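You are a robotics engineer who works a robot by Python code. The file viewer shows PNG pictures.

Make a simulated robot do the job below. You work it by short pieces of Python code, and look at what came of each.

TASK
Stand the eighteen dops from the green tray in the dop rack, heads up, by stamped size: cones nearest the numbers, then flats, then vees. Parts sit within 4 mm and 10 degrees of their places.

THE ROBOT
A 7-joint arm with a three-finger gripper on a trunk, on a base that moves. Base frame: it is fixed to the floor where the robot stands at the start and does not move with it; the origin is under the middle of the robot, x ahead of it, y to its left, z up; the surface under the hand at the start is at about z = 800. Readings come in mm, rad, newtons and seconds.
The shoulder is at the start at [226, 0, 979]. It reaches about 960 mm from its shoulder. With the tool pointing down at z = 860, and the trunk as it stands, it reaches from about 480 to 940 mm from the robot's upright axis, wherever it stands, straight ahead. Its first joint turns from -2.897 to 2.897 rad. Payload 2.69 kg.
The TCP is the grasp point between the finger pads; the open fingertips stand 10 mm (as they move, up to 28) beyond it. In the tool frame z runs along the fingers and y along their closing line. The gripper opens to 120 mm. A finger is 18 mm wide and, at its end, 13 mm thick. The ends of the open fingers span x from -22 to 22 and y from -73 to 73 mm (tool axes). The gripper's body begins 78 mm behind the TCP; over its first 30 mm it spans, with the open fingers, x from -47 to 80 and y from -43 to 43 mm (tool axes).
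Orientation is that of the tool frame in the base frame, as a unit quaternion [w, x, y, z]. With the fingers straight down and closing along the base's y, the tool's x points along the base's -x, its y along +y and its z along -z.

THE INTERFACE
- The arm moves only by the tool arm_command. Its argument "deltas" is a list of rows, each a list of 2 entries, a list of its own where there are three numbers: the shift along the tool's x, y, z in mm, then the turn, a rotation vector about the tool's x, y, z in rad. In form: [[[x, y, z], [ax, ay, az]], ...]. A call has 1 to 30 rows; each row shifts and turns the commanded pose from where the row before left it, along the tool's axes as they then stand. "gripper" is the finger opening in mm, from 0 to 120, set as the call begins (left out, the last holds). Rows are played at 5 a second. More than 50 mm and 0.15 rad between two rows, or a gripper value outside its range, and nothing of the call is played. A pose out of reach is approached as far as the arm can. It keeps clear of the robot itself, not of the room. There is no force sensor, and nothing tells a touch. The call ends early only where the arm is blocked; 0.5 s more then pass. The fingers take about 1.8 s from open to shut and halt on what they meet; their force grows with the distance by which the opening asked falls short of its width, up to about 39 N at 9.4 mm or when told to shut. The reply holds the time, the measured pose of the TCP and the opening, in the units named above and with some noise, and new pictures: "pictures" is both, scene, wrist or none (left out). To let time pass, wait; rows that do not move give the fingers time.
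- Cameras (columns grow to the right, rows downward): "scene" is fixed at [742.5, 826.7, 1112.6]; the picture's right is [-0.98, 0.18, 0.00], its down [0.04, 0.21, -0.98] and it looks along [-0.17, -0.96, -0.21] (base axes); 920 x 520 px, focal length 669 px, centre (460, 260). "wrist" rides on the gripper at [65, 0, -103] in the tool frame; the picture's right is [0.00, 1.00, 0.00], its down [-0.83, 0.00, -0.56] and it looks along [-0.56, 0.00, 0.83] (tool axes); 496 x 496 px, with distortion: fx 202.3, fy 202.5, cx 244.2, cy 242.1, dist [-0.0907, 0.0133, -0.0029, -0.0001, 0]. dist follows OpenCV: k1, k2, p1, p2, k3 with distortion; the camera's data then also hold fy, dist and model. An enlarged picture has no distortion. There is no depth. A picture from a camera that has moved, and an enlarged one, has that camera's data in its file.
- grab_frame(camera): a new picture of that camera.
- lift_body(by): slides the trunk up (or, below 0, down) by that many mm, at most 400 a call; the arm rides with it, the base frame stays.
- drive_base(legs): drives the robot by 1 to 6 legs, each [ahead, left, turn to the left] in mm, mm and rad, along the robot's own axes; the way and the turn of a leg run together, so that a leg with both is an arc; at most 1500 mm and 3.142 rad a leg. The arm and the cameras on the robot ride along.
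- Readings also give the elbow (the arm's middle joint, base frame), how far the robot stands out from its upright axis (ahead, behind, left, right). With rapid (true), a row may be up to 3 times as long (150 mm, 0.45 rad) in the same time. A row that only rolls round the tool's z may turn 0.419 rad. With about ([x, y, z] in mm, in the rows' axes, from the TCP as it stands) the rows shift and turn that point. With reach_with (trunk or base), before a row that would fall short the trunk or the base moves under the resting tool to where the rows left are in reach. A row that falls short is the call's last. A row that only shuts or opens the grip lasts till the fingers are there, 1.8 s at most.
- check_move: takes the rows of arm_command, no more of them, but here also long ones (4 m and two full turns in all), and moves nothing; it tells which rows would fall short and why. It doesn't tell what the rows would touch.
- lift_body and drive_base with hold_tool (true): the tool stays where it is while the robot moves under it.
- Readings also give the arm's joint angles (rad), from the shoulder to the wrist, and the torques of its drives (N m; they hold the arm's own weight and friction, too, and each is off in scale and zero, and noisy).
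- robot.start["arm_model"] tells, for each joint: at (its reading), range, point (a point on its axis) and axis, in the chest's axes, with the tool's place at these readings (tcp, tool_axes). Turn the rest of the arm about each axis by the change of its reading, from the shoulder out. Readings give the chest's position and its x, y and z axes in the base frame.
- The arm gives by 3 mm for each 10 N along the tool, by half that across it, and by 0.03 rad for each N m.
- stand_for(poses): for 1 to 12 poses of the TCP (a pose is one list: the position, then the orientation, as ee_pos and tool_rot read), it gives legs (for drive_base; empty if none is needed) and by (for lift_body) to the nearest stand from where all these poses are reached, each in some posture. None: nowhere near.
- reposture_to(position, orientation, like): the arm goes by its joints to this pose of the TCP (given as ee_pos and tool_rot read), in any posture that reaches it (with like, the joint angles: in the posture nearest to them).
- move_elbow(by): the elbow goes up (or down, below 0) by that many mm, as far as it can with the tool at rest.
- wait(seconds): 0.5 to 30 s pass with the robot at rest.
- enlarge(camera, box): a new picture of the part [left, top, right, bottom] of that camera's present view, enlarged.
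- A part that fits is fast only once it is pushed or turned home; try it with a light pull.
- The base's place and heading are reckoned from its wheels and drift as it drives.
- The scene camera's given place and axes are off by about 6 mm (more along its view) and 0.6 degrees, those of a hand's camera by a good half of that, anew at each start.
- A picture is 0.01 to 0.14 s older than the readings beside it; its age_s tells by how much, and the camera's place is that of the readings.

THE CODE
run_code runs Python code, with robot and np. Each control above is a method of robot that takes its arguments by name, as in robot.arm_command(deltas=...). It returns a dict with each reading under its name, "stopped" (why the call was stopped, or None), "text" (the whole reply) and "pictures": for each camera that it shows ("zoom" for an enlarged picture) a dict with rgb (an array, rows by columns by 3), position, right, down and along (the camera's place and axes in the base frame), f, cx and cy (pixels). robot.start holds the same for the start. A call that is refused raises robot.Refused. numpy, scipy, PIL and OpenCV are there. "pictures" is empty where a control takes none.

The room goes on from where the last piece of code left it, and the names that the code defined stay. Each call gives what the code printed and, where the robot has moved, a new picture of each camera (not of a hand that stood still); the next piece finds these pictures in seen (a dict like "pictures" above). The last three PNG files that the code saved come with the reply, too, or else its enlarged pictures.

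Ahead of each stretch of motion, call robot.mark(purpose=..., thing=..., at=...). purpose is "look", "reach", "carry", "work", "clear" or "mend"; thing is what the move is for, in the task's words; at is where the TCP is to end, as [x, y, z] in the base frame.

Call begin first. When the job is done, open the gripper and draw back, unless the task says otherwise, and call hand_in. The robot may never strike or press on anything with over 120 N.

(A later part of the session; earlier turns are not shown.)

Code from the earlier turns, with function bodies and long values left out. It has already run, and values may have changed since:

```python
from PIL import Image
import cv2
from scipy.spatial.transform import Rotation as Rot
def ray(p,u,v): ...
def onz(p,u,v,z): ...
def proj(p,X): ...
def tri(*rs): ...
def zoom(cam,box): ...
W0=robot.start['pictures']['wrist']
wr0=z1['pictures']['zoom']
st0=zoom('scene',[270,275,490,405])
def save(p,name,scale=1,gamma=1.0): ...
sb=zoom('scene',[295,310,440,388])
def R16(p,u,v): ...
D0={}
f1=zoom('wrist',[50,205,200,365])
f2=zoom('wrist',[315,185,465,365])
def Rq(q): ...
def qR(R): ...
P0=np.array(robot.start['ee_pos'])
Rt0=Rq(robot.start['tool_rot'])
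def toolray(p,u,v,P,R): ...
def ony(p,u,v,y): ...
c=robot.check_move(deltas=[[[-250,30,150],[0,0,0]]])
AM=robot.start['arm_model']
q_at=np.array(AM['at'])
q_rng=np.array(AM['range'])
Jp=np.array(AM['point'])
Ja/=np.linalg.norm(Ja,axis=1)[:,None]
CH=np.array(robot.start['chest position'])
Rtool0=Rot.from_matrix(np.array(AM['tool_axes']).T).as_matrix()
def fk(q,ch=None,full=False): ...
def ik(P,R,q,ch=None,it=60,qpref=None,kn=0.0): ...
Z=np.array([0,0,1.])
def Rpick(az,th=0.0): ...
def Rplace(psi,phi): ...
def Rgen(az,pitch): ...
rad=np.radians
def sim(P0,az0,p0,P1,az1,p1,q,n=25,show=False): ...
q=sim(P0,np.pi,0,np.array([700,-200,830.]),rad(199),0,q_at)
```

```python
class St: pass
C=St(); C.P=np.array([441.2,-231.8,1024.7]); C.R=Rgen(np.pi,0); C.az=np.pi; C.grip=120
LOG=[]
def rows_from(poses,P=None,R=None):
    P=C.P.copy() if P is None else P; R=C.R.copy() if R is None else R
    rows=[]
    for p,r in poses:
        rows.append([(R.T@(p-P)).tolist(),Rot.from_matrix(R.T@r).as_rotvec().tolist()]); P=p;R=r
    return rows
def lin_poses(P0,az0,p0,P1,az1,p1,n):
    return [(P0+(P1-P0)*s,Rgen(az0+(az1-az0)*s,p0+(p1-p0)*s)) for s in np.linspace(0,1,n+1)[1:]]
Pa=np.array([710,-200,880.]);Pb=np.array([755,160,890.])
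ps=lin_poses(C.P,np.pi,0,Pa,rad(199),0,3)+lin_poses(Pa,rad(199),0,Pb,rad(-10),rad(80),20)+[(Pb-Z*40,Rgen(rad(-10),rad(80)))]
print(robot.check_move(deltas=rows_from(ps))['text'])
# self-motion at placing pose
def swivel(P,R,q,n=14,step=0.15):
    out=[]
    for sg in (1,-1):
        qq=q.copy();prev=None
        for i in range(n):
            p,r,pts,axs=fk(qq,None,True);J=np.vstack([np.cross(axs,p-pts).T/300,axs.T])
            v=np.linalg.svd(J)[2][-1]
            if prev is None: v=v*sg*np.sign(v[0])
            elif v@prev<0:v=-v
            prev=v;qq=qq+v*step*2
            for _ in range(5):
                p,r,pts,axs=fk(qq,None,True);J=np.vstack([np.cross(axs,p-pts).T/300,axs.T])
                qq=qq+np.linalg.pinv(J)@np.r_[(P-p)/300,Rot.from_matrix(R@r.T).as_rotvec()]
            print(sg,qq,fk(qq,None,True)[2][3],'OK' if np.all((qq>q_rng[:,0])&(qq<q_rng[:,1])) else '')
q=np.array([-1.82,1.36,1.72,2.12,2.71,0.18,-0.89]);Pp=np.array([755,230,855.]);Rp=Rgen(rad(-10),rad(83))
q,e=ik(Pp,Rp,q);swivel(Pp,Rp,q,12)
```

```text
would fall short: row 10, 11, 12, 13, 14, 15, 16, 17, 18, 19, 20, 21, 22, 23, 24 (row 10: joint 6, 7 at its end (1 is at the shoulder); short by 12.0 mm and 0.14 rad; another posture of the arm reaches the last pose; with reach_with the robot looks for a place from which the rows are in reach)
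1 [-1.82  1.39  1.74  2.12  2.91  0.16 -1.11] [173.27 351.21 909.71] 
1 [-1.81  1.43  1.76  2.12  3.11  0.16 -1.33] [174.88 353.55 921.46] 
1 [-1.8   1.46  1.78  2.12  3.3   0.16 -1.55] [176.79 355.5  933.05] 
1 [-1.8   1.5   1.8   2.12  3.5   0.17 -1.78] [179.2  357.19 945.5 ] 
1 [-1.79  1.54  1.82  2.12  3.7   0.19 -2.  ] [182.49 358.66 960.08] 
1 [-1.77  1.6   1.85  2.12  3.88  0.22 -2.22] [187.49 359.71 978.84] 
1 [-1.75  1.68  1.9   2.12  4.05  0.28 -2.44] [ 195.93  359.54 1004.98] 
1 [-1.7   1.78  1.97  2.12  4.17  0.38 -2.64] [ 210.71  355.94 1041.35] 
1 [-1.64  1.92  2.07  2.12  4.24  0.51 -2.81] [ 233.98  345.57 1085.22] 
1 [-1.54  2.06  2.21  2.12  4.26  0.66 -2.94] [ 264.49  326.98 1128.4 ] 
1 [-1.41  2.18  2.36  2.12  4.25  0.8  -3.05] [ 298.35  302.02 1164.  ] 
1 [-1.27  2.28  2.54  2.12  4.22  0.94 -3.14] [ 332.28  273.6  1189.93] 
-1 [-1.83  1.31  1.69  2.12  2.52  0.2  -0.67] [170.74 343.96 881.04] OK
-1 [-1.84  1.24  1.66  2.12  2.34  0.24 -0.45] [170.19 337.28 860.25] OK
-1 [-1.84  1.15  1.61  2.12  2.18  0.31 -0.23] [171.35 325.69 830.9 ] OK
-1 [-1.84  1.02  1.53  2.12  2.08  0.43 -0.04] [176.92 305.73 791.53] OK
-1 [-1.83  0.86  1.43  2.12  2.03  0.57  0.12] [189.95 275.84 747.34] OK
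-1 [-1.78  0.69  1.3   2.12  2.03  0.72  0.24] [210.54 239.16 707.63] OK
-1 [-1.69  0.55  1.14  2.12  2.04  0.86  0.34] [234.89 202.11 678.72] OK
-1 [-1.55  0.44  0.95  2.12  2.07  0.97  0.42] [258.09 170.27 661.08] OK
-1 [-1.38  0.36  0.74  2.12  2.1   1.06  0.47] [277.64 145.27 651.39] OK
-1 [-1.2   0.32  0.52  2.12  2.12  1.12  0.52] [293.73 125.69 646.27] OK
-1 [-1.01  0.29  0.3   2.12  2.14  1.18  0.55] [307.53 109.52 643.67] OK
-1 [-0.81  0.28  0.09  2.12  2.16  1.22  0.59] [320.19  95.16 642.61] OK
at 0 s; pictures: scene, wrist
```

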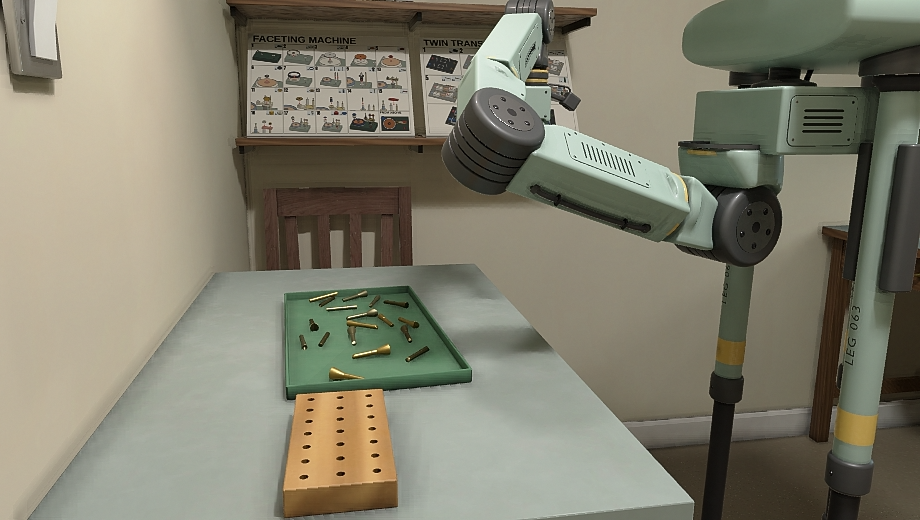

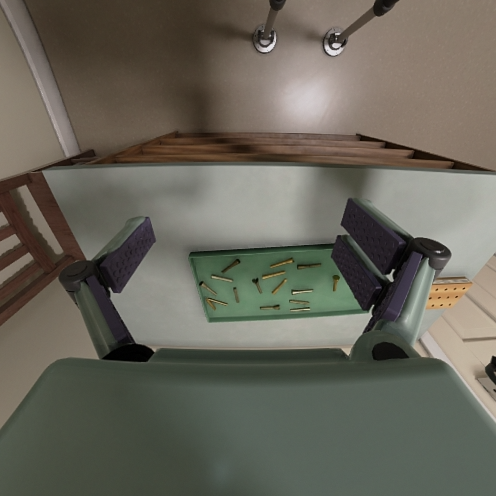

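```python
def Rdown(az): return Rpick(az,0)
def st_of(R,az_hint):
    z=R[:,2]; ax=np.cross(-Z,z); s=np.linalg.norm(ax); ang=np.arctan2(s,-z[2])
    w=ax/s*ang if s>1e-9 else np.zeros(3)
    R0=Rot.from_rotvec(-w).as_matrix()@R
    az=np.arctan2(R0[1,0],R0[0,0]); az+=2*np.pi*np.round((az_hint-az)/2/np.pi)
    return w,az
def R_st(w,az): return Rot.from_rotvec(w).as_matrix()@Rdown(az)
def st_poses(P0,R0,az0,P1,R1,az1,n):
    w0,a0=st_of(R0,az0);w1,a1=st_of(R1,az1)
    return [(P0+(P1-P0)*s,R_st(w0+(w1-w0)*s,a0+(a1-a0)*s)) for s in np.linspace(0,1,n+1)[1:]]
def simp(ps,q,ch=None):
    Q=[]
    for p,r in ps:
        q,e=ik(p,r,q,ch);Q.append(q)
    return np.array(Q)
azs={1:135,2:253,3:217,4:199,5:64,6:188,7:199,8:116,9:-73,10:-31,11:-86,12:-87,13:259,14:98,15:98,16:192,17:231,18:-33}
D0[17]=(np.array([632,-30,801.]),np.array([665,10,801.]));D0[18]=(np.array([761,47,805.]),np.array([720,70,801.]))
order=[7,15,8,2,17,4,16,12,1,9,6,13,18,3,11,10,14,5]
def runall(dy,dx=0,psi=-10,verbose=True):
    ch=CH+[dx,dy,0];q=q_at.copy();P=C.P+[dx,dy,0];R=C.R;az=np.pi
    for i,k in enumerate(order):
        Pk=D0[k][0]*0.7+D0[k][1]*0.3;Pk[2]=830;Rk=Rpick(rad(azs[k]),rad(4))
        Q1=simp(st_poses(P,R,az,Pk,Rk,rad(azs[k]),20),q,ch);q=Q1[-1];e1=fk(q,ch,True)[2][3]
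        P=np.array([781-30*(i//6)-25,157+26*(i%6)+4,855.]);R=Rplace(rad(psi),rad(7));az=rad(psi)
        Q2=simp(st_poses(Pk,Rk,rad(azs[k]),P,R,az,20),q,ch);q=Q2[-1]
        Q=np.vstack([Q1,Q2]);mg=np.minimum(Q-q_rng[:,0],q_rng[:,1]-Q).min(0)
        print(k,'pick',Q1[-1],int(e1[2]),'place',q,fk(q,ch,True)[2][3].round(),'margin %.2f j%d'%(mg.min(),mg.argmin()+1),'step %.2f'%np.abs(np.diff(Q,axis=0)).max())
runall(0);print();runall(-180)
ps=st_poses(C.P,C.R,np.pi,Pa,Rdown(rad(199)),rad(199),3)+st_poses(Pa,Rdown(rad(199)),rad(199),Pb,Rplace(rad(-10),rad(8)),rad(-10),20)+[(Pb-Z*40,Rplace(rad(-10),rad(8))),(Pb-Z*40+[-60,130,0],Rplace(rad(-10),rad(8)))]
print(robot.check_move(deltas=rows_from(ps))['text'])
```

```text
7 pick [-0.46  1.67  1.44  1.74  1.52  1.69  1.52] 1019 place [-1.07  2.35  2.63  2.25  4.    1.07  3.25] [ 374.  235. 1210.] margin -1.14 j5 step 0.31
15 pick [ 0.05  2.42  2.84  1.45  3.3  -0.97  1.07] 1227 place [-1.11  2.34  2.63  2.2   4.08  1.04  3.19] [ 365.  243. 1207.] margin -1.22 j5 step 0.38
8 pick [-0.08  2.75  2.69  2.03  3.32 -0.71  0.64] 1299 place [-1.13  2.34  2.66  2.15  4.15  1.03  3.13] [ 360.  248. 1205.] margin -1.29 j5 step 0.67
2 pick [-0.21  1.85  1.63  1.58  1.32  1.57  0.52] 1077 place [-1.76  1.64  1.88  2.09  4.05  0.24  3.86] [190. 360. 993.] margin -1.19 j5 step 0.26
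17 pick [-1.02  2.02  1.58  2.11  1.25  1.37  1.19] 1134 place [-1.81  1.52  1.8   2.03  3.98  0.09  4.01] [175. 357. 953.] margin -1.12 j5 step 0.38
4 pick [-0.08  1.87  1.75  1.26  1.3   1.49  1.66] 1079 place [-1.83  1.45  1.74  1.97  3.94 -0.02  4.1 ] [168. 354. 930.] margin -1.10 j7 step 0.29
16 pick [-0.24  2.7   2.78  1.93  3.4  -0.74 -0.48] 1289 place [-1.14  2.37  2.62  2.33  4.04  1.1   3.27] [ 357.  240. 1215.] margin -1.18 j5 step 1.29
12 pick [-0.29  2.46  2.42  1.7   3.73 -1.02  4.  ] 1242 place [-1.18  2.36  2.63  2.28  4.12  1.07  3.22] [ 346.  248. 1213.] margin -1.26 j5 step 0.13
1 pick [-0.42  1.97  1.65  1.86  1.24  1.33  2.53] 1117 place [-1.2   2.36  2.66  2.22  4.19  1.06  3.15] [ 341.  252. 1211.] margin -1.33 j5 step 0.55
9 pick [-0.11  2.54  2.48  1.78  3.64 -0.98  3.64] 1259 place [-1.2   2.35  2.7   2.16  4.25  1.07  3.07] [ 341.  253. 1210.] margin -1.39 j5 step 0.38
6 pick [-0.3   1.94  1.73  1.55  1.27  1.41  1.8 ] 1102 place [-1.9   1.51  1.8   2.1   3.97  0.06  4.04] [143. 351. 948.] margin -1.34 j5 step 0.56
13 pick [-0.54  2.01  1.81  1.56  1.17  1.41  0.84] 1124 place [-1.92  1.44  1.75  2.04  3.93 -0.04  4.12] [137. 347. 926.] margin -1.12 j7 step 0.34
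18 pick [-0.48  2.48  2.59  1.63  3.57 -1.03  3.49] 1243 place [-1.21  2.38  2.61  2.4   4.09  1.12  3.3 ] [ 337.  246. 1219.] margin -1.23 j5 step 0.24
3 pick [-0.13  1.83  1.64  1.45  1.37  1.56  1.19] 1067 place [-1.26  2.37  2.62  2.35  4.17  1.1   3.24] [ 327.  253. 1217.] margin -1.31 j5 step 0.49
11 pick [-0.5   2.54  2.17  1.97  3.83 -0.96  3.81] 1265 place [-1.27  2.37  2.65  2.29  4.24  1.09  3.17] [ 322.  256. 1216.] margin -1.38 j5 step 0.29
10 pick [-0.01  2.5   2.7   1.62  3.46 -1.02  3.14] 1247 place [-1.96  1.57  1.85  2.23  4.02  0.15  3.99] [120. 346. 968.] margin -1.32 j5 step 0.37
14 pick [-0.1   2.43  2.83  1.47  3.3  -0.97  1.21] 1230 place [-1.99  1.48  1.8   2.16  3.97  0.03  4.08] [110. 341. 940.] margin -1.11 j5 step 0.29
5 pick [ 0.29  2.32  2.86  1.25  3.29 -1.09  1.47] 1198 place [-2.01  1.43  1.75  2.1   3.93 -0.08  4.15] [106. 336. 920.] margin -1.14 j7 step 0.34

7 pick [-0.88  1.57  1.35  1.9   1.56  1.76  1.79] 987 place [-1.84  1.36  1.66  1.83  3.87 -0.19  4.22] [166. 168. 902.] margin -1.22 j7 step 0.70
15 pick [-0.29  2.46  2.82  1.53  3.3  -0.96  1.38] 1237 place [-1.83  1.33  1.62  1.75  3.84 -0.28  4.27] [170. 167. 893.] margin -1.27 j7 step 0.23
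8 pick [-0.56  2.78  2.64  2.09  3.3  -0.72  1.08] 1304 place [-1.82  1.31  1.58  1.67  3.81 -0.35  4.32] [175. 166. 887.] margin -1.32 j7 step 0.26
2 pick [-0.68  2.02  1.68  1.88  1.21  1.4   0.74] 1131 place [-1.8   1.3   1.54  1.58  3.78 -0.43  4.37] [183. 166. 883.] margin -1.36 j7 step 0.46
17 pick [-0.69  2.76  2.74  2.03  3.42 -0.72 -0.77] 1299 place [-1.77  1.29  1.51  1.48  3.74 -0.5   4.41] [192. 167. 882.] margin -1.41 j7 step 0.34
4 pick [ 0.07  2.51  2.88  1.6   3.39 -0.89 -0.77] 1249 place [-1.74  1.29  1.48  1.38  3.71 -0.57  4.46] [203. 168. 883.] margin -1.46 j7 step 0.54
16 pick [-0.6   2.65  2.79  1.84  3.37 -0.77 -0.07] 1279 place [-1.93  1.36  1.67  1.9   3.87 -0.22  4.23] [137. 161. 899.] margin -1.25 j7 step 0.31
12 pick [-0.77  2.41  2.23  1.74  3.89 -1.04  4.24] 1231 place [-1.92  1.33  1.63  1.82  3.85 -0.3   4.27] [141. 160. 890.] margin -1.27 j7 step 0.14
1 pick [-0.25  2.78  2.68  2.07  3.33 -0.69  0.46] 1303 place [-1.9   1.31  1.59  1.73  3.82 -0.37  4.32] [147. 160. 884.] margin -1.32 j7 step 0.34
9 pick [-0.69  2.53  2.23  1.92  3.81 -0.97  3.86] 1261 place [-1.88  1.29  1.55  1.65  3.79 -0.44  4.36] [154. 161. 880.] margin -1.36 j7 step 0.14
6 pick [-0.1   2.61  2.83  1.78  3.39 -0.8  -0.48] 1272 place [-1.85  1.28  1.52  1.55  3.76 -0.51  4.4 ] [164. 162. 879.] margin -1.40 j7 step 0.42
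13 pick [-0.3   2.52  2.88  1.6   3.42 -0.93 -1.46] 1250 place [-1.82  1.28  1.49  1.45  3.72 -0.58  4.45] [175. 164. 879.] margin -1.45 j7 step 0.39
18 pick [-0.76  2.37  2.58  1.44  3.63 -1.11  3.8 ] 1214 place [-2.01  1.35  1.67  1.96  3.88 -0.25  4.24] [108. 152. 895.] margin -1.39 j7 step 0.12
3 pick [-0.59  2.01  1.71  1.78  1.23  1.37  1.37] 1128 place [-2.    1.32  1.63  1.88  3.85 -0.32  4.28] [112. 151. 887.] margin -1.28 j7 step 0.40
11 pick [-1.05  2.44  1.98  2.02  4.   -1.02  4.08] 1245 place [-1.98  1.3   1.6   1.79  3.82 -0.4   4.32] [119. 151. 881.] margin -1.32 j7 step 0.13
10 pick [-0.45  2.53  2.58  1.73  3.55 -0.99  3.4 ] 1256 place [-1.96  1.28  1.56  1.7   3.8  -0.47  4.36] [127. 153. 877.] margin -1.36 j7 step 0.14
14 pick [-0.41  2.41  2.83  1.43  3.3  -1.01  1.52] 1224 place [-1.93  1.28  1.53  1.61  3.77 -0.54  4.4 ] [137. 155. 875.] margin -1.40 j7 step 0.22
5 pick [-0.07  2.46  2.81  1.52  3.31 -0.99  1.73] 1236 place [-1.9   1.27  1.5   1.51  3.74 -0.61  4.44] [149. 158. 876.] margin -1.44 j7 step 0.23
would fall short: row 12, 13, 14, 15, 16, 17, 18, 19, 20, 21, 22, 23, 24, 25 (row 12: joint 2, 7 at its end (1 is at the shoulder); short by 13.0 mm and 0.157 rad; another posture of the arm reaches the last pose; with reach_with the robot looks for a place from which the rows are in reach)
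at 0 s; pictures: scene, wrist
```

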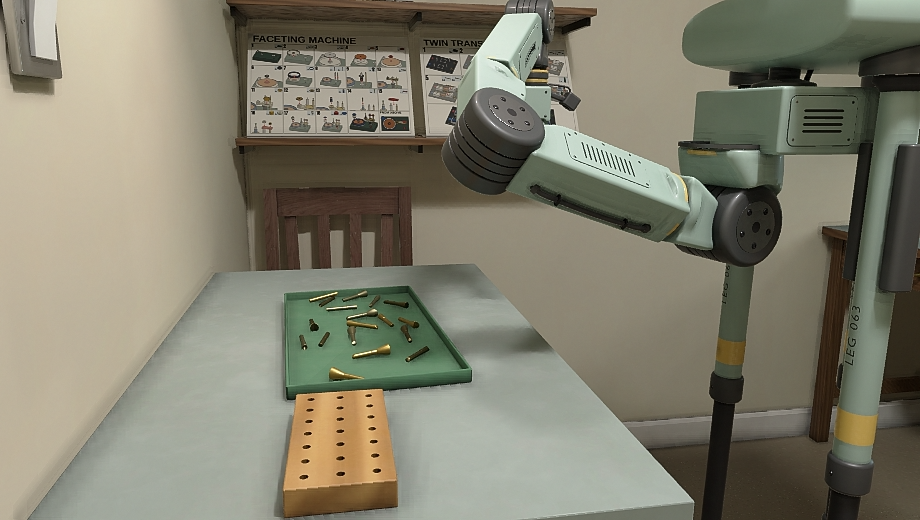

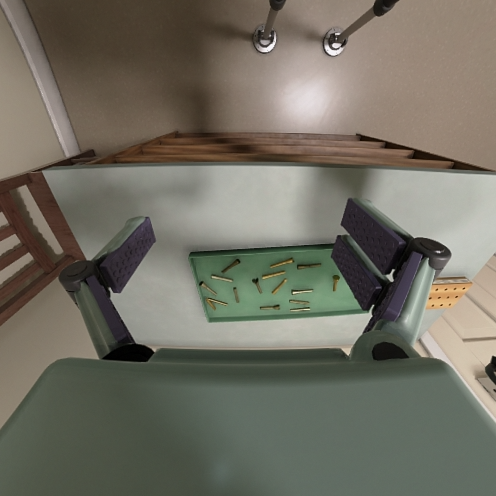

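```python
azs={1:135,2:253,3:217,4:199,5:424,6:188,7:199,8:116,9:287,10:329,11:274,12:273,13:259,14:458,15:458,16:192,17:231,18:327}
runall(0,psi=350);print();runall(-180,psi=350)
ps=st_poses(C.P,C.R,np.pi,Pa,Rdown(rad(199)),rad(199),3)+st_poses(Pa,Rdown(rad(199)),rad(199),Pb,Rplace(rad(-10),rad(8)),rad(350),20)+[(Pb-Z*40,Rplace(rad(-10),rad(8))),(Pb-Z*40+[-60,130,0],Rplace(rad(-10),rad(8)))]
print(robot.check_move(deltas=rows_from(ps))['text'])
```

```text
7 pick [-0.46  1.67  1.44  1.74  1.52  1.69  1.52] 1019 place [-1.77  0.7   1.44  2.25  2.31  0.7  -0.03] [213. 237. 705.] margin 0.14 j6 step 0.14
15 pick [-0.43  1.44  1.19  1.45  1.72  1.86 -2.69] 945 place [-1.81  1.19  1.66  2.2   2.59  0.35 -0.65] [182. 332. 841.] margin 0.14 j6 step 0.16
8 pick [-0.72  1.69  1.41  2.03  1.41  1.59  2.93] 1027 place [-1.7   0.55  1.19  2.15  2.1   0.84  0.29] [233. 201. 678.] margin 0.07 j7 step 0.31
2 pick [-0.19  1.56  1.34  1.58  1.61  1.86  0.49] 982 place [-1.8   0.78  1.36  2.09  1.99  0.64  0.22] [200. 260. 728.] margin 0.14 j6 step 0.13
17 pick [-1.    1.74  1.43  2.11  1.41  1.63  1.13] 1044 place [-1.81  0.83  1.35  2.03  1.87  0.61  0.3 ] [195. 272. 742.] margin 0.22 j4 step 0.09
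4 pick [-0.09  1.71  1.52  1.26  1.52  1.65  1.63] 1029 place [-1.83  0.96  1.41  1.97  1.72  0.51  0.37] [182. 297. 776.] margin 0.26 j4 step 0.20
16 pick [-0.93  1.89  1.57  1.93  1.33  1.44  1.94] 1092 place [-1.91  0.87  1.59  2.33  2.36  0.58 -0.21] [169. 272. 747.] margin 0.16 j4 step 0.15
12 pick [-0.62  1.68  1.45  1.7   1.47  1.74  0.44] 1023 place [-1.92  0.92  1.58  2.28  2.24  0.53 -0.13] [160. 280. 759.] margin 0.16 j4 step 0.11
1 pick [-0.42  1.92  1.61  1.86  1.29  1.39  2.51] 1099 place [-1.94  0.98  1.57  2.22  2.12  0.47 -0.05] [152. 292. 778.] margin 0.06 j4 step 0.20
9 pick [-0.5   1.65  1.42  1.78  1.46  1.77 -0.02] 1013 place [-1.94  1.    1.55  2.16  1.96  0.45  0.09] [148. 295. 784.] margin 0.13 j4 step 0.13
6 pick [-0.31  1.83  1.61  1.55  1.38  1.52  1.77] 1068 place [-1.95  1.17  1.61  2.1   1.8   0.29  0.13] [137. 321. 838.] margin 0.17 j4 step 0.22
13 pick [-0.57  1.83  1.61  1.56  1.36  1.59  0.78] 1068 place [-1.94  1.27  1.65  2.04  1.48  0.21  0.39] [135. 333. 869.] margin 0.29 j4 step 0.33
18 pick [-0.91  1.91  1.67  1.63  1.23  1.53 -0.11] 1093 place [-1.98  1.17  1.74  2.4   2.65  0.39 -0.67] [127. 316. 833.] margin 0.15 j4 step 0.15
3 pick [-0.12  1.88  1.7   1.45  1.31  1.51  1.2 ] 1084 place [-2.    1.23  1.74  2.35  2.58  0.3  -0.65] [118. 322. 853.] margin 0.02 j4 step 0.16
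11 pick [-0.74  1.98  1.61  1.98  1.22  1.44  0.31] 1121 place [-2.01  1.25  1.72  2.29  2.37  0.24 -0.46] [112. 322. 861.] margin 0.06 j4 step 0.11
10 pick [-0.51  1.77  1.54  1.62  1.33  1.65 -0.57] 1051 place [-2.02  1.32  1.73  2.23  2.2   0.16 -0.34] [108. 328. 883.] margin 0.13 j4 step 0.15
14 pick [-0.59  1.5   1.26  1.47  1.64  1.81 -2.57] 962 place [-2.03  1.27  1.69  2.16  1.71  0.2   0.17] [105. 323. 869.] margin 0.19 j6 step 0.26
5 pick [-0.12  1.47  1.18  1.25  1.75  1.86 -2.2 ] 954 place [-2.04  1.14  1.59  2.1   1.51  0.35  0.44] [110. 307. 827.] margin 0.14 j6 step 0.37

7 pick [-0.88  1.57  1.35  1.9   1.56  1.76  1.79] 987 place [-1.63  0.67  0.96  1.83  1.73  0.88  0.62] [241.  62. 710.] margin 0.14 j6 step 0.11
15 pick [-0.78  1.45  1.22  1.53  1.67  1.86 -2.42] 947 place [-1.74  0.86  1.16  1.75  1.52  0.71  0.68] [211. 104. 755.] margin 0.14 j6 step 0.24
8 pick [-1.11  1.41  1.23  2.09  1.53  1.87  3.29] 933 place [-1.46  0.66  0.68  1.67  1.7   1.02  0.76] [275.  59. 711.] margin -0.29 j7 step 0.21
2 pick [-0.65  1.55  1.33  1.88  1.56  1.86  0.65] 979 place [-1.6   0.81  0.91  1.58  1.5   0.89  0.82] [246.  96. 746.] margin 0.14 j6 step 0.12
17 pick [-1.35  1.57  1.34  2.03  1.54  1.78  1.58] 986 place [-1.58  0.85  0.89  1.48  1.43  0.91  0.89] [252. 106. 758.] margin 0.23 j6 step 0.08
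4 pick [-0.54  1.65  1.43  1.6   1.55  1.7   1.75] 1012 place [-1.57  0.91  0.89  1.38  1.34  0.91  0.97] [255. 118. 776.] margin 0.31 j6 step 0.13
16 pick [-1.24  1.63  1.39  1.85  1.52  1.68  2.32] 1005 place [-1.78  0.71  1.09  1.9   1.66  0.85  0.61] [205.  67. 715.] margin 0.33 j6 step 0.12
12 pick [-0.98  1.59  1.37  1.74  1.56  1.81  0.76] 993 place [-1.76  0.75  1.06  1.82  1.58  0.85  0.68] [207.  78. 726.] margin 0.19 j6 step 0.09
1 pick [-0.9   1.71  1.41  2.07  1.4   1.58  2.74] 1032 place [-1.77  0.81  1.08  1.73  1.48  0.83  0.75] [204.  94. 743.] margin 0.25 j4 step 0.16
9 pick [-0.94  1.64  1.39  1.92  1.46  1.78  0.28] 1008 place [-1.74  0.85  1.05  1.65  1.4   0.84  0.83] [208. 103. 754.] margin 0.23 j6 step 0.10
6 pick [-0.75  1.72  1.48  1.78  1.47  1.6   1.97] 1036 place [-1.73  0.91  1.06  1.55  1.31  0.84  0.91] [210. 116. 771.] margin 0.40 j6 step 0.13
13 pick [-0.92  1.72  1.5   1.6   1.48  1.67  1.07] 1036 place [-1.7   0.95  1.04  1.45  1.23  0.86  0.98] [216. 125. 784.] margin 0.34 j6 step 0.09
18 pick [-1.12  1.74  1.54  1.44  1.43  1.69  0.26] 1039 place [-1.98  0.89  1.35  1.96  1.47  0.66  0.63] [143.  96. 759.] margin 0.31 j6 step 0.10
3 pick [-0.61  1.81  1.54  1.78  1.4   1.57  1.32] 1064 place [-1.97  0.97  1.36  1.88  1.33  0.63  0.74] [140. 110. 780.] margin 0.22 j4 step 0.14
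11 pick [-1.18  1.9   1.54  2.02  1.31  1.51  0.67] 1094 place [-1.95  0.99  1.33  1.79  1.24  0.66  0.83] [145. 117. 788.] margin 0.27 j2 step 0.09
10 pick [-0.91  1.9   1.63  1.73  1.24  1.53 -0.25] 1092 place [-1.92  1.01  1.3   1.7   1.15  0.69  0.91] [152. 123. 796.] margin 0.26 j2 step 0.14
14 pick [-0.89  2.01  1.88  1.43  1.02  1.32 -2.12] 1123 place [-1.88  1.01  1.24  1.61  1.12  0.75  0.97] [164. 127. 797.] margin 0.14 j2 step 0.22
5 pick [-0.6   1.91  1.71  1.52  1.15  1.43 -1.98] 1094 place [-1.84  1.03  1.21  1.51  1.06  0.79  1.04] [175. 133. 804.] margin 0.23 j2 step 0.25
every row is in reach
at 0 s; pictures: scene, wrist
```

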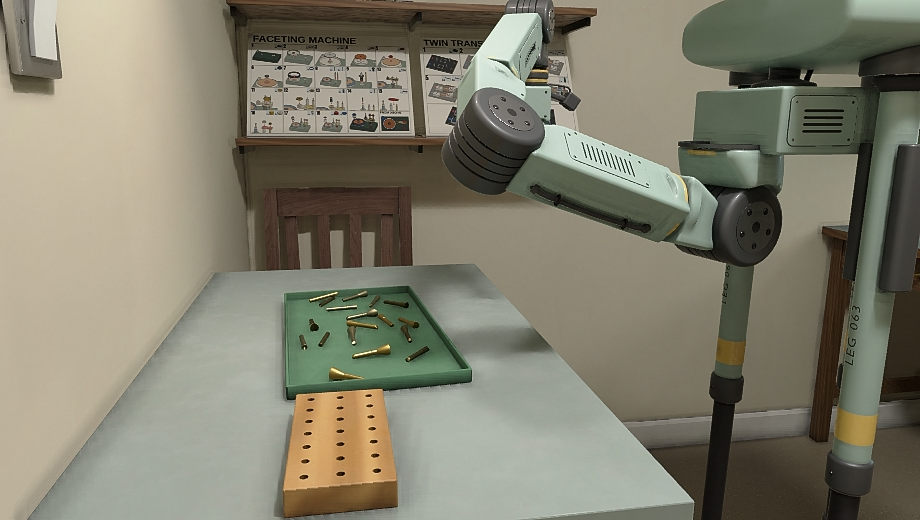

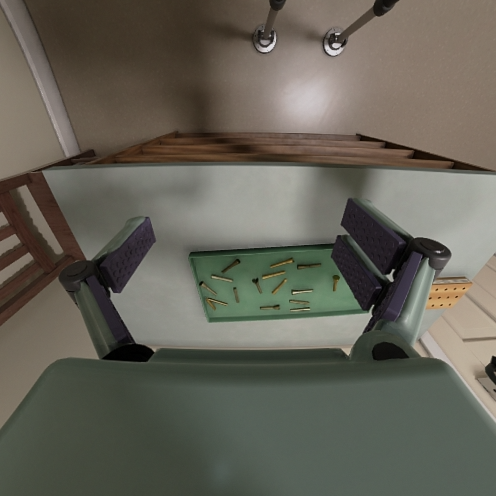

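```python
def tabledist(X):
    X=np.atleast_2d(X)
    d=np.stack([np.maximum(452-X[:,0],0),np.maximum(np.maximum(X[:,1]-372,-560-X[:,1]),0),np.maximum(X[:,2]-799,0)],1)
    return np.linalg.norm(d,axis=1)
def armclear(q,ch):
    pts=fk(q,ch,True)[2]
    s=np.linspace(0,1,15)[:,None]
    return min(tabledist(pts[3]*(1-s)+pts[5]*s).min(),tabledist(pts[1]*(1-s)+pts[3]*s).min())
def ikf(P,R,q,ch,m=0.1):
    q=q.copy()
    for _ in range(4):
        p,r,pts,axs=fk(q,ch,True)
        e=np.r_[(P-p)/300,Rot.from_matrix(R@r.T).as_rotvec()]
        J=np.vstack([np.cross(axs,p-pts).T/300,axs.T]);Jp_=J.T@np.linalg.inv(J@J.T+1e-5*np.eye(6))
        g=np.where(q>q_rng[:,1]-m,(q_rng[:,1]-m)-q,0)+np.where(q<q_rng[:,0]+m,(q_rng[:,0]+m)-q,0)
        q=q+Jp_@e+(np.eye(7)-Jp_@J)@g*1.5
    return q
def runall2(dx,dy,dz,psi=350,azs=azs,phi=7):
    ch=CH+[dx,dy,dz];q=q_at.copy();P=C.P+[dx,dy,dz];R=C.R;az=np.pi;cl=[];mgs=[];el=[]
    for i,k in enumerate(order):
        Pk=D0[k][0]*0.7+D0[k][1]*0.3;Pk[2]=830;Rk=Rpick(rad(azs[k]),rad(4));Q=[]
        for p,r in st_poses(P,R,az,Pk,Rk,rad(azs[k]),12): q=ikf(p,r,q,ch);Q.append(q)
        P=np.array([781-30*(i//6)-25,157+26*(i%6)+4,852.]);R=Rplace(rad(psi),rad(phi));az=rad(psi)
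        for p,r in st_poses(Pk,Rk,rad(azs[k]),P,R,az,12): q=ikf(p,r,q,ch);Q.append(q)
        Q=np.array(Q);mgs.append(np.minimum(Q-q_rng[:,0],q_rng[:,1]-Q).min());cl.append(armclear(q,ch));el.append(fk(q,ch,True)[2][3][2])
    print((dx,dy,dz),'clear',np.round(cl).astype(int),'elbow',int(min(el)),int(max(el)),'margin %.2f'%min(mgs),order[int(np.argmin(mgs))])
azs[8]=476
for c in [(0,0,0),(0,0,55),(0,-180,55),(-80,0,55),(-80,-100,55),(-80,-200,55)]: runall2(*c)
```

```text
(0, 0, 0) clear [30 69 73 80 80 82 67 72 70 72 82 82 80 81 82 82 82 75] elbow 687 979 margin -0.37 8
(0, 0, 55) clear [47 76 82 82 82 82 73 77 79 82 82 82 80 82 82 82 82 82] elbow 742 993 margin -0.30 8
(0, -180, 55) clear [43 56 60 67 70 78 78 82 80 78 80 80 81 82 80 80 79 79] elbow 741 1095 margin -0.63 3
(-80, 0, 55) clear [49 59 82 82 82 82 76 80 78 81 82 82 80 81 82 82 82 82] elbow 746 954 margin -0.47 16
(-80, -100, 55) clear [49 58 78 82 82 82 82 82 82 81 82 77 82 82 82 82 79 79] elbow 751 1071 margin -0.57 4
(-80, -200, 55) clear [53 58 66 72 75 81 76 78 81 79 82 82 82 82 82 82 82 82] elbow 774 1086 margin -1.53 14
at 0 s; pictures: none, as the robot has not moved
```

```python
def cyc_check(k,az,i):
    Pp=np.array([781-30*(i//6)-25,157+26*(i%6)+4,855.]);Rp=Rplace(rad(-10),rad(7))
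    Pk=D0[k][0]*0.7+D0[k][1]*0.3;Pk[2]=830;Rk=Rpick(rad(az),rad(4))
    ps=st_poses(C.P,C.R,np.pi,Pa,Rdown(rad(199)),rad(199),1)+st_poses(Pa,Rdown(rad(199)),rad(199),Pp,Rp,rad(350),8)+st_poses(Pp,Rp,rad(350),Pk,Rk,rad(az),10)+st_poses(Pk,Rk,rad(az),Pp,Rp,rad(350),10)
    try: return robot.check_move(deltas=rows_from(ps))['text'][:170]
    except Exception as e: return str(e)
for i,k in enumerate(order):
    print(k,azs[k],cyc_check(k,azs[k],i))
print(8,116,cyc_check(8,116,2))
```

```text
7 199 every row is in reach
15 458 every row is in reach
8 476 would fall short: row 18, 19, 20 (row 18: joint 6, 7 at its end (1 is at the shoulder); short by 6.0 mm and 0.035 rad; another posture of the arm reaches the last pose; w
2 253 every row is in reach
17 231 every row is in reach
4 199 every row is in reach
16 192 every row is in reach
12 273 every row is in reach
1 135 every row is in reach
9 287 every row is in reach
6 188 every row is in reach
13 259 every row is in reach
18 327 every row is in reach
3 217 every row is in reach
11 274 every row is in reach
10 329 every row is in reach
14 458 every row is in reach
5 424 every row is in reach
8 116 every row is in reach
at 0 s; pictures: scene, wrist
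```

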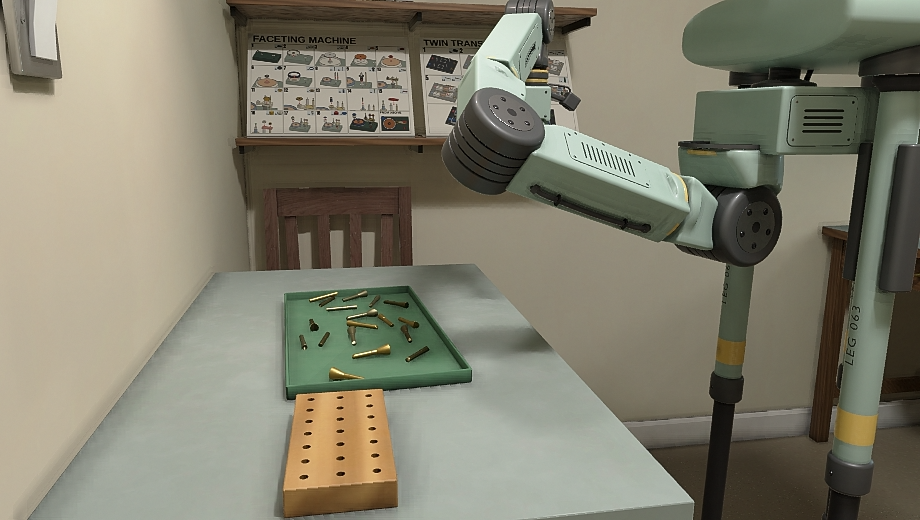

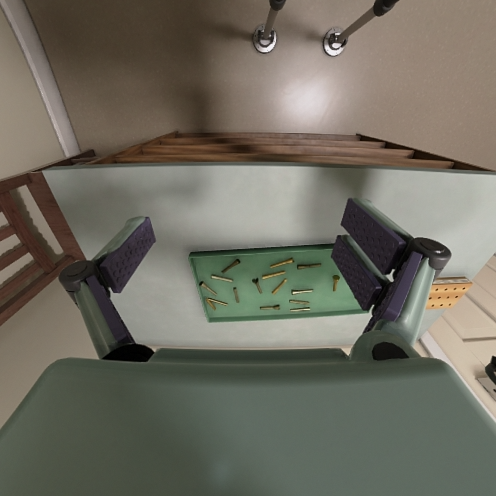

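```python
# keep start pictures for calibration
CAL={'w0':[zoom('wrist',b) for b in ([180,235,262,317],[240,240,322,322],[290,240,372,322],[410,255,492,337])]}
def sstep(u): u=np.clip(u,0,1); return u*u*(3-2*u)
def trap(u,r=0.2):
    u=np.clip(u,0,1); v=1/(1-r)
    return np.where(u<r,v*u*u/(2*r),np.where(u>1-r,1-v*(1-u)**2/(2*r),v*(u-r/2)))
def steps(rows): return max(np.linalg.norm(r[0]) for r in rows),max(np.linalg.norm(r[1]) for r in rows)
def plan(fn,dmax=45,amax=0.145,nmin=2):
    for n in range(nmin,31):
        ps=[fn(u) for u in np.linspace(0,1,n+1)[1:]]
        d,a=steps(rows_from(ps))
        if d<=dmax and a<=amax: break
    return ps,(d>49.5 or a>0.149)
def blend(P1,R1,az1,r=0.25):
    P0_,R0_=C.P.copy(),C.R.copy();w0,a0=st_of(R0_,C.az);w1,a1=st_of(R1,az1)
    def fn(u):
        s=float(trap(u,r)); return P0_+(P1-P0_)*s,R_st(w0+(w1-w0)*s,a0+(a1-a0)*s)
    return fn
def go(ps,grip=None,rapid=False,tag=''):
    rows=rows_from(ps);kw={}
    if grip is not None: kw['gripper']=float(grip);C.grip=grip
    if rapid: kw['rapid']=True
    r=robot.arm_command(deltas=rows,**kw)
    for p,R in ps: C.az=st_of(R,C.az)[1]
    C.P,C.R=ps[-1][0].copy(),ps[-1][1].copy()
    C.last=r;C.Pm=np.array(r['ee_pos']);C.Rm=Rq(r['tool_rot']);C.q=np.array(r['joint angles']);C.w=r['width']
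    er=Rot.from_matrix(C.Rm@C.R.T).as_rotvec()
    LOG.append(dict(tag=tag,P=C.P.copy(),R=C.R.copy(),Pm=C.Pm,Rm=C.Rm,q=C.q,w=C.w,t=r['t'],ch=r['chest position'],tq=r['joint torques']))
    print(tag,'rows',len(rows),'t',r['t'],'stop',r['stopped'],'cmd',C.P,'err',C.Pm-C.P,'rot(mrad)',(er*1000).round(),'w',C.w,'elbow',r['elbow'],'chest z',r['chest position'][2]);print('  q',C.q,'tq',r['joint torques'])
    return r
Pt=np.array([707.6,-202.7,866.]);Rt=Rpick(rad(199),rad(2.5))
fn0=blend(Pt,Rt,rad(199))
def fn(u):
    p,R=fn0(u); p=p.copy(); p[2]=C.P[2]+(Pt[2]-C.P[2])*float(sstep(u)); return p,R
ps,rp=plan(fn,dmax=40)
robot.mark(purpose='reach',thing='15 mm vee dop',at=Pt.tolist())
r=go(ps,grip=22,tag='hover7')
print(r['text'])
```

```text
hover7 rows 11 t 2.6 stop None cmd [ 707.6 -202.7  866. ] err [-0.4 -0.8 -0.2] rot(mrad) [-4.  2. -2.] w 21.6 elbow [558.5, 121.8, 1052.4] chest z 978.2
  q [-0.45  1.77  1.43  1.69  1.4   1.68  1.56] tq [-1.83, 13.93, -9.65, -2.01, 0.13, -0.19, 0.19]
t: 2.6
ee_pos: [707.2, -203.5, 865.8]
tool_rot: [0.02, -0.164, 0.986, 0.002]
width: 21.6
joint angles: [-0.454, 1.768, 1.431, 1.688, 1.398, 1.682, 1.559]
joint torques: [-1.83, 13.93, -9.65, -2.01, 0.13, -0.19, 0.19]
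elbow: [558.5, 121.8, 1052.4]
joints allow a turn about the tool's z of: [1.396, -4.538]
trunk travel left (down, up): [-556.0, 58.0]
robot x, y, heading: [0.4, -2.7, -0.003]
stands out: [755.0, 306.0, 306.0, 306.0]
chest position: [125.8, -0.0, 978.2]
chest axes: [[1.0, 0.0, 0.0], [0.0, 1.0, 0.0], [0.0, 0.0, 1.0]]
at 3 s; pictures: scene, wrist, 048_zoom.png, 049_zoom.png, 050_zoom.png
```

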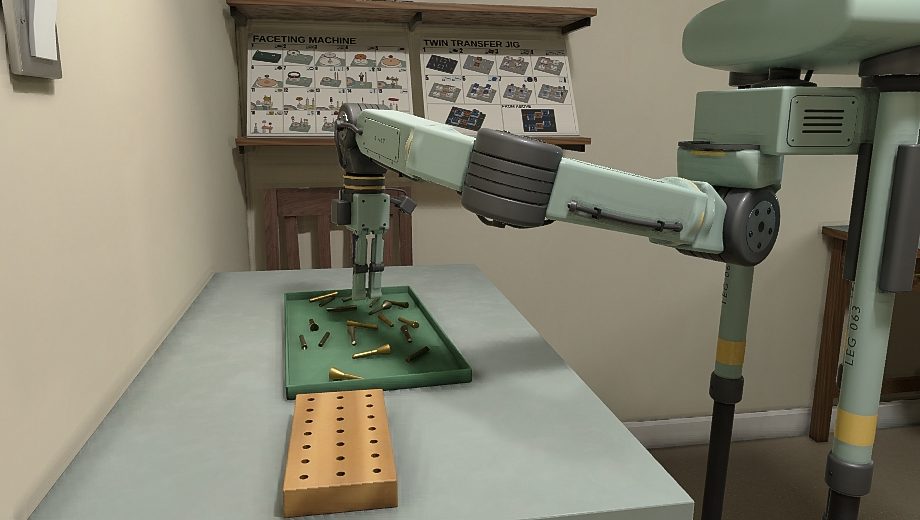

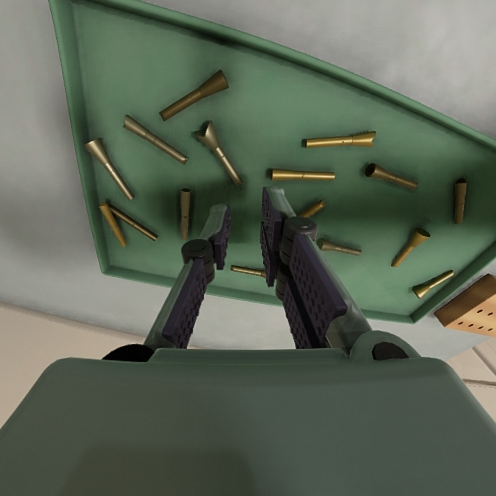

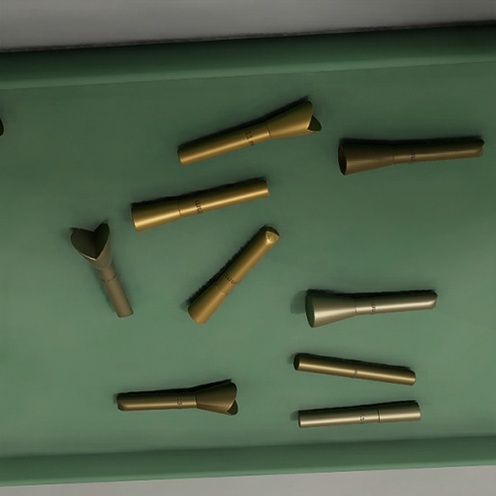

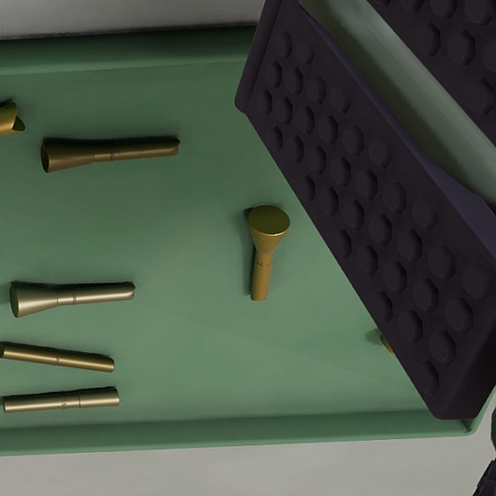

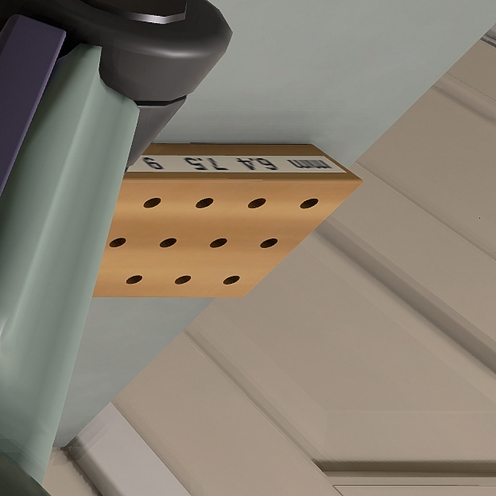

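```python
W1=seen['wrist'];S1=seen['scene']
print({a:b for a,b in W1.items() if a!='rgb'})
print(C.Rm.T@(W1['position']-C.Pm),C.Rm.T@W1['right'],C.Rm.T@W1['along'])
for n,uv in dict(h7=(207,133),t7=(239,183),h9=(270,174),t9=(334,177),h6=(186,190),t6=(185,239)).items(): print(n,onz(W1,*uv,801))
w1a=zoom('wrist',[75,60,275,260]);w1b=zoom('wrist',[250,100,480,330])
s1a=zoom('scene',[290,165,450,345])
CAL['w1']=[w1a,w1b];CAL['s1']=[s1a]
save(w1a,'a.png',1.8,0.7);save(w1b,'b.png',1.8,0.7);save(s1a,'c.png',1.5,0.8)
```

```text
{'position': array([ 645. , -225.7,  965.1]), 'right': array([-0.33,  0.95, -0.  ]), 'down': array([0.76, 0.27, 0.59]), 'along': array([ 0.56,  0.19, -0.81]), 'f': 202.3, 'cx': 244.2, 'cy': 242.1, 'fy': 202.5, 'dist': array([-0.09,  0.01, -0.  , -0.  ,  0.  ]), 'model': 'radial', 'age_s': 0.026}
[  62.     -1.13 -101.87] [0. 1. 0.] [-0.56  0.    0.83]
h7 [ 673.65 -245.39  801.  ]
t7 [ 702.24 -211.16  801.  ]
h9 [ 686.76 -189.75  801.  ]
t9 [ 670.81 -138.64  801.  ]
h6 [ 722.63 -252.18  801.  ]
t6 [ 774.16 -244.47  801.  ]
at 3 s; pictures: a.png, b.png, c.png
```

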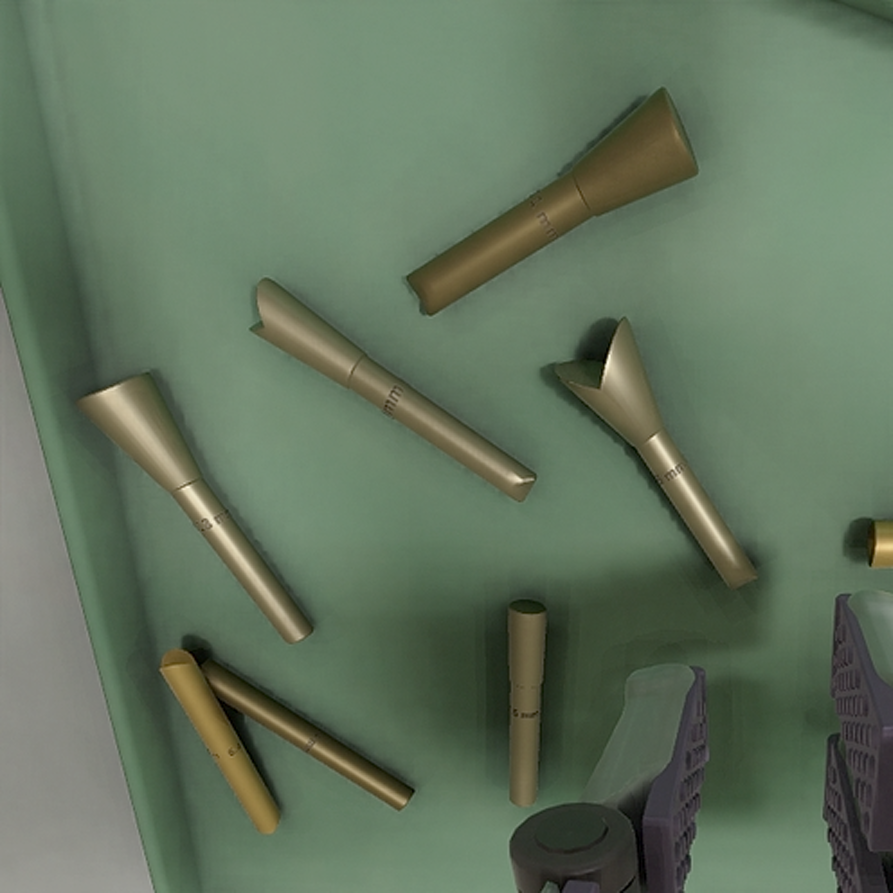

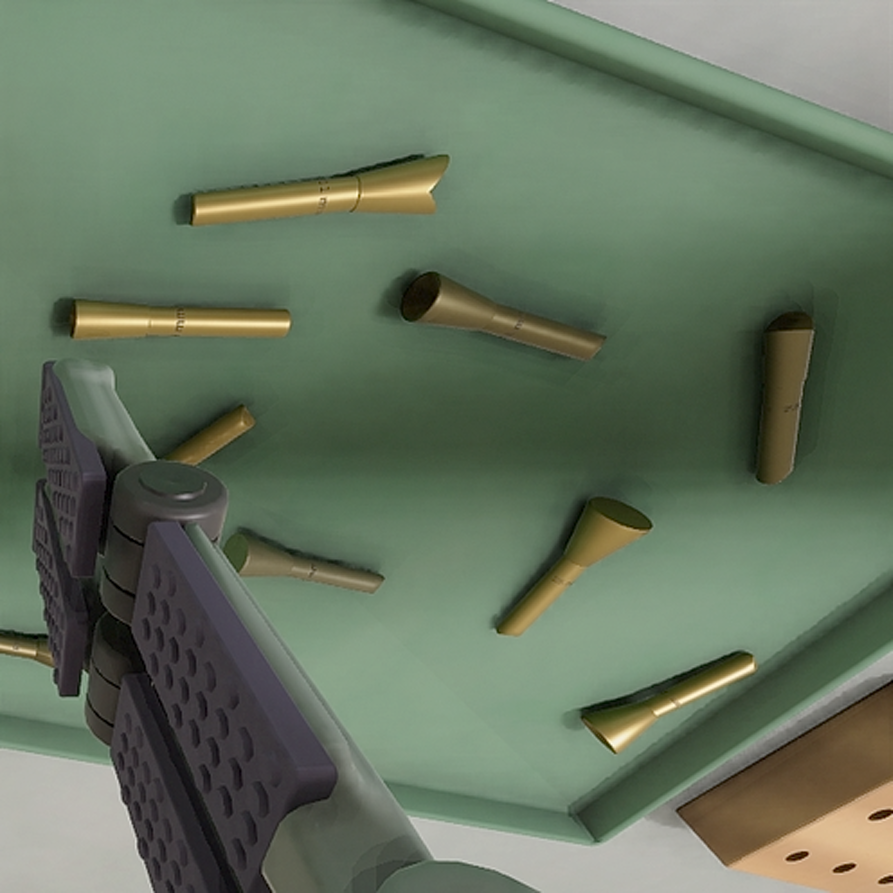

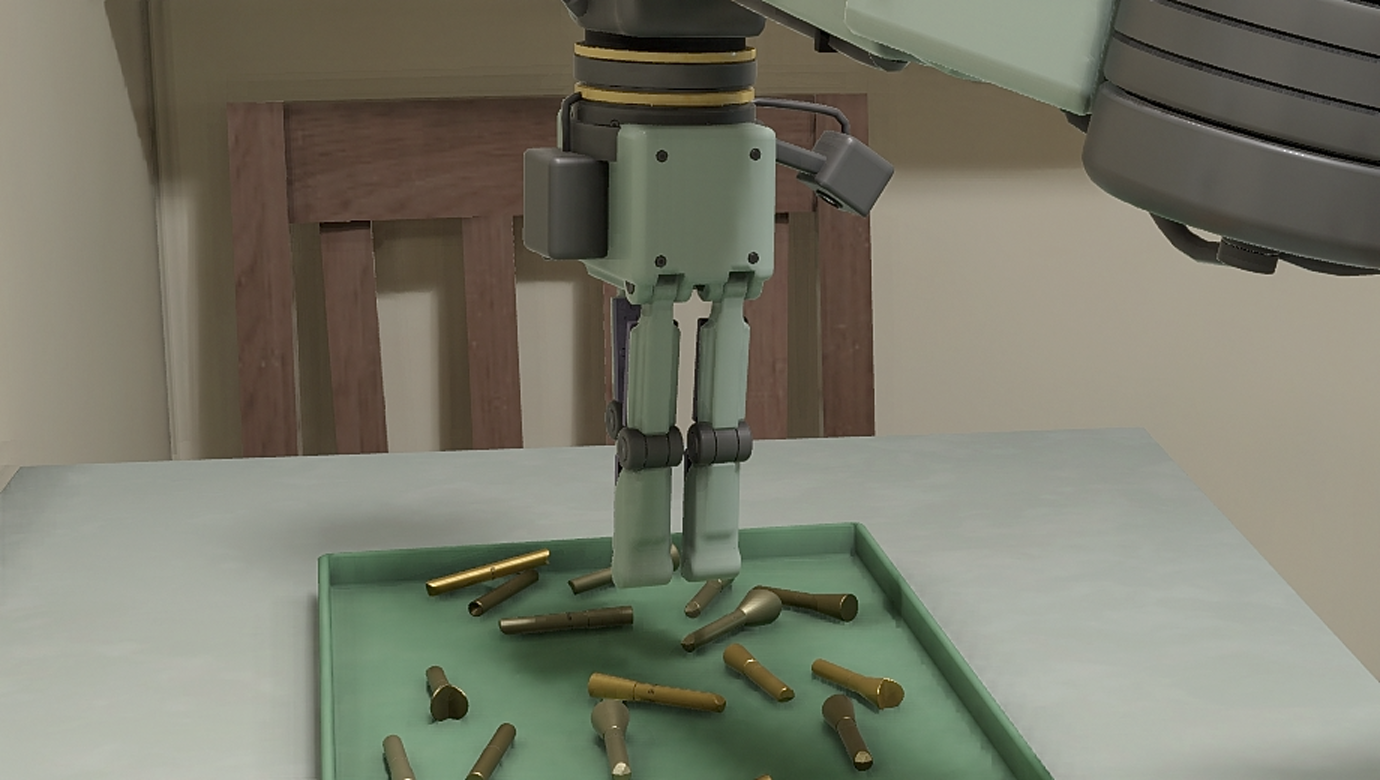

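```python
def blank(): Image.new('RGB',(8,8)).save('z.png')
np.set_printoptions(precision=3)
for p in (W1,w1a,w1b): print(p['position'],p['right'],p['down'],p['along'],p['age_s'])
print('zoom tail7',onz(w1a,742/1.8,578/1.8,801))
g=robot.grab_frame(camera='wrist')['pictures']['wrist'];print(g['position'],g['right'],g['along'])
print('diff',np.abs(g['rgb'].astype(float)-W1['rgb']).mean(),np.abs(g['rgb'].astype(float)-W1['rgb'])[110:190,190:250].max())
r=robot.wait(seconds=0.5);print(r['t'],r['ee_pos'],r['tool_rot'],r['joint angles'],r['width'])
g2=robot.grab_frame(camera='wrist')['pictures']['wrist'];print(g2['position'],g2['right'],g2['along'])
print(Rq(r['tool_rot']).T@(g2['position']-np.array(r['ee_pos'])))
d=np.abs(cv2.GaussianBlur(g2['rgb'],(5,5),0).astype(float)-cv2.GaussianBlur(W1['rgb'],(5,5),0)).max(2)
Image.fromarray(np.clip(d*6,0,255).astype(np.uint8)).save('a.png')
print('fk',fk(np.array(r['joint angles']),r['chest position'])[0])
np.set_printoptions(precision=2)
```

```text
[ 645.  -225.7  965.1] [-0.326  0.945 -0.004] [0.763 0.266 0.589] [ 0.558  0.189 -0.808] 0.026
[ 645.  -225.7  965.2] [-0.327  0.945 -0.004] [0.763 0.266 0.589] [ 0.558  0.189 -0.808] 0.025
[ 645.  -225.7  965.2] [-0.327  0.945 -0.004] [0.763 0.266 0.589] [ 0.558  0.189 -0.808] 0.025
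zoom tail7 [ 701.979 -210.994  801.   ]
[ 645.  -225.7  965.2] [-0.327  0.945 -0.004] [ 0.558  0.189 -0.808]
diff 7.527754292403746 77.0
3.5 [706.8, -203.8, 866.1] [0.021, -0.164, 0.986, 0.001] [-0.454, 1.768, 1.431, 1.689, 1.398, 1.681, 1.557] 21.6
[ 644.8 -225.8  965.3] [-0.326  0.945 -0.004] [ 0.558  0.189 -0.808]
[  61.583   -1.241 -101.856]
fk [ 708.455 -204.002  866.373]
at 3 s; pictures: scene, wrist, a.png
```

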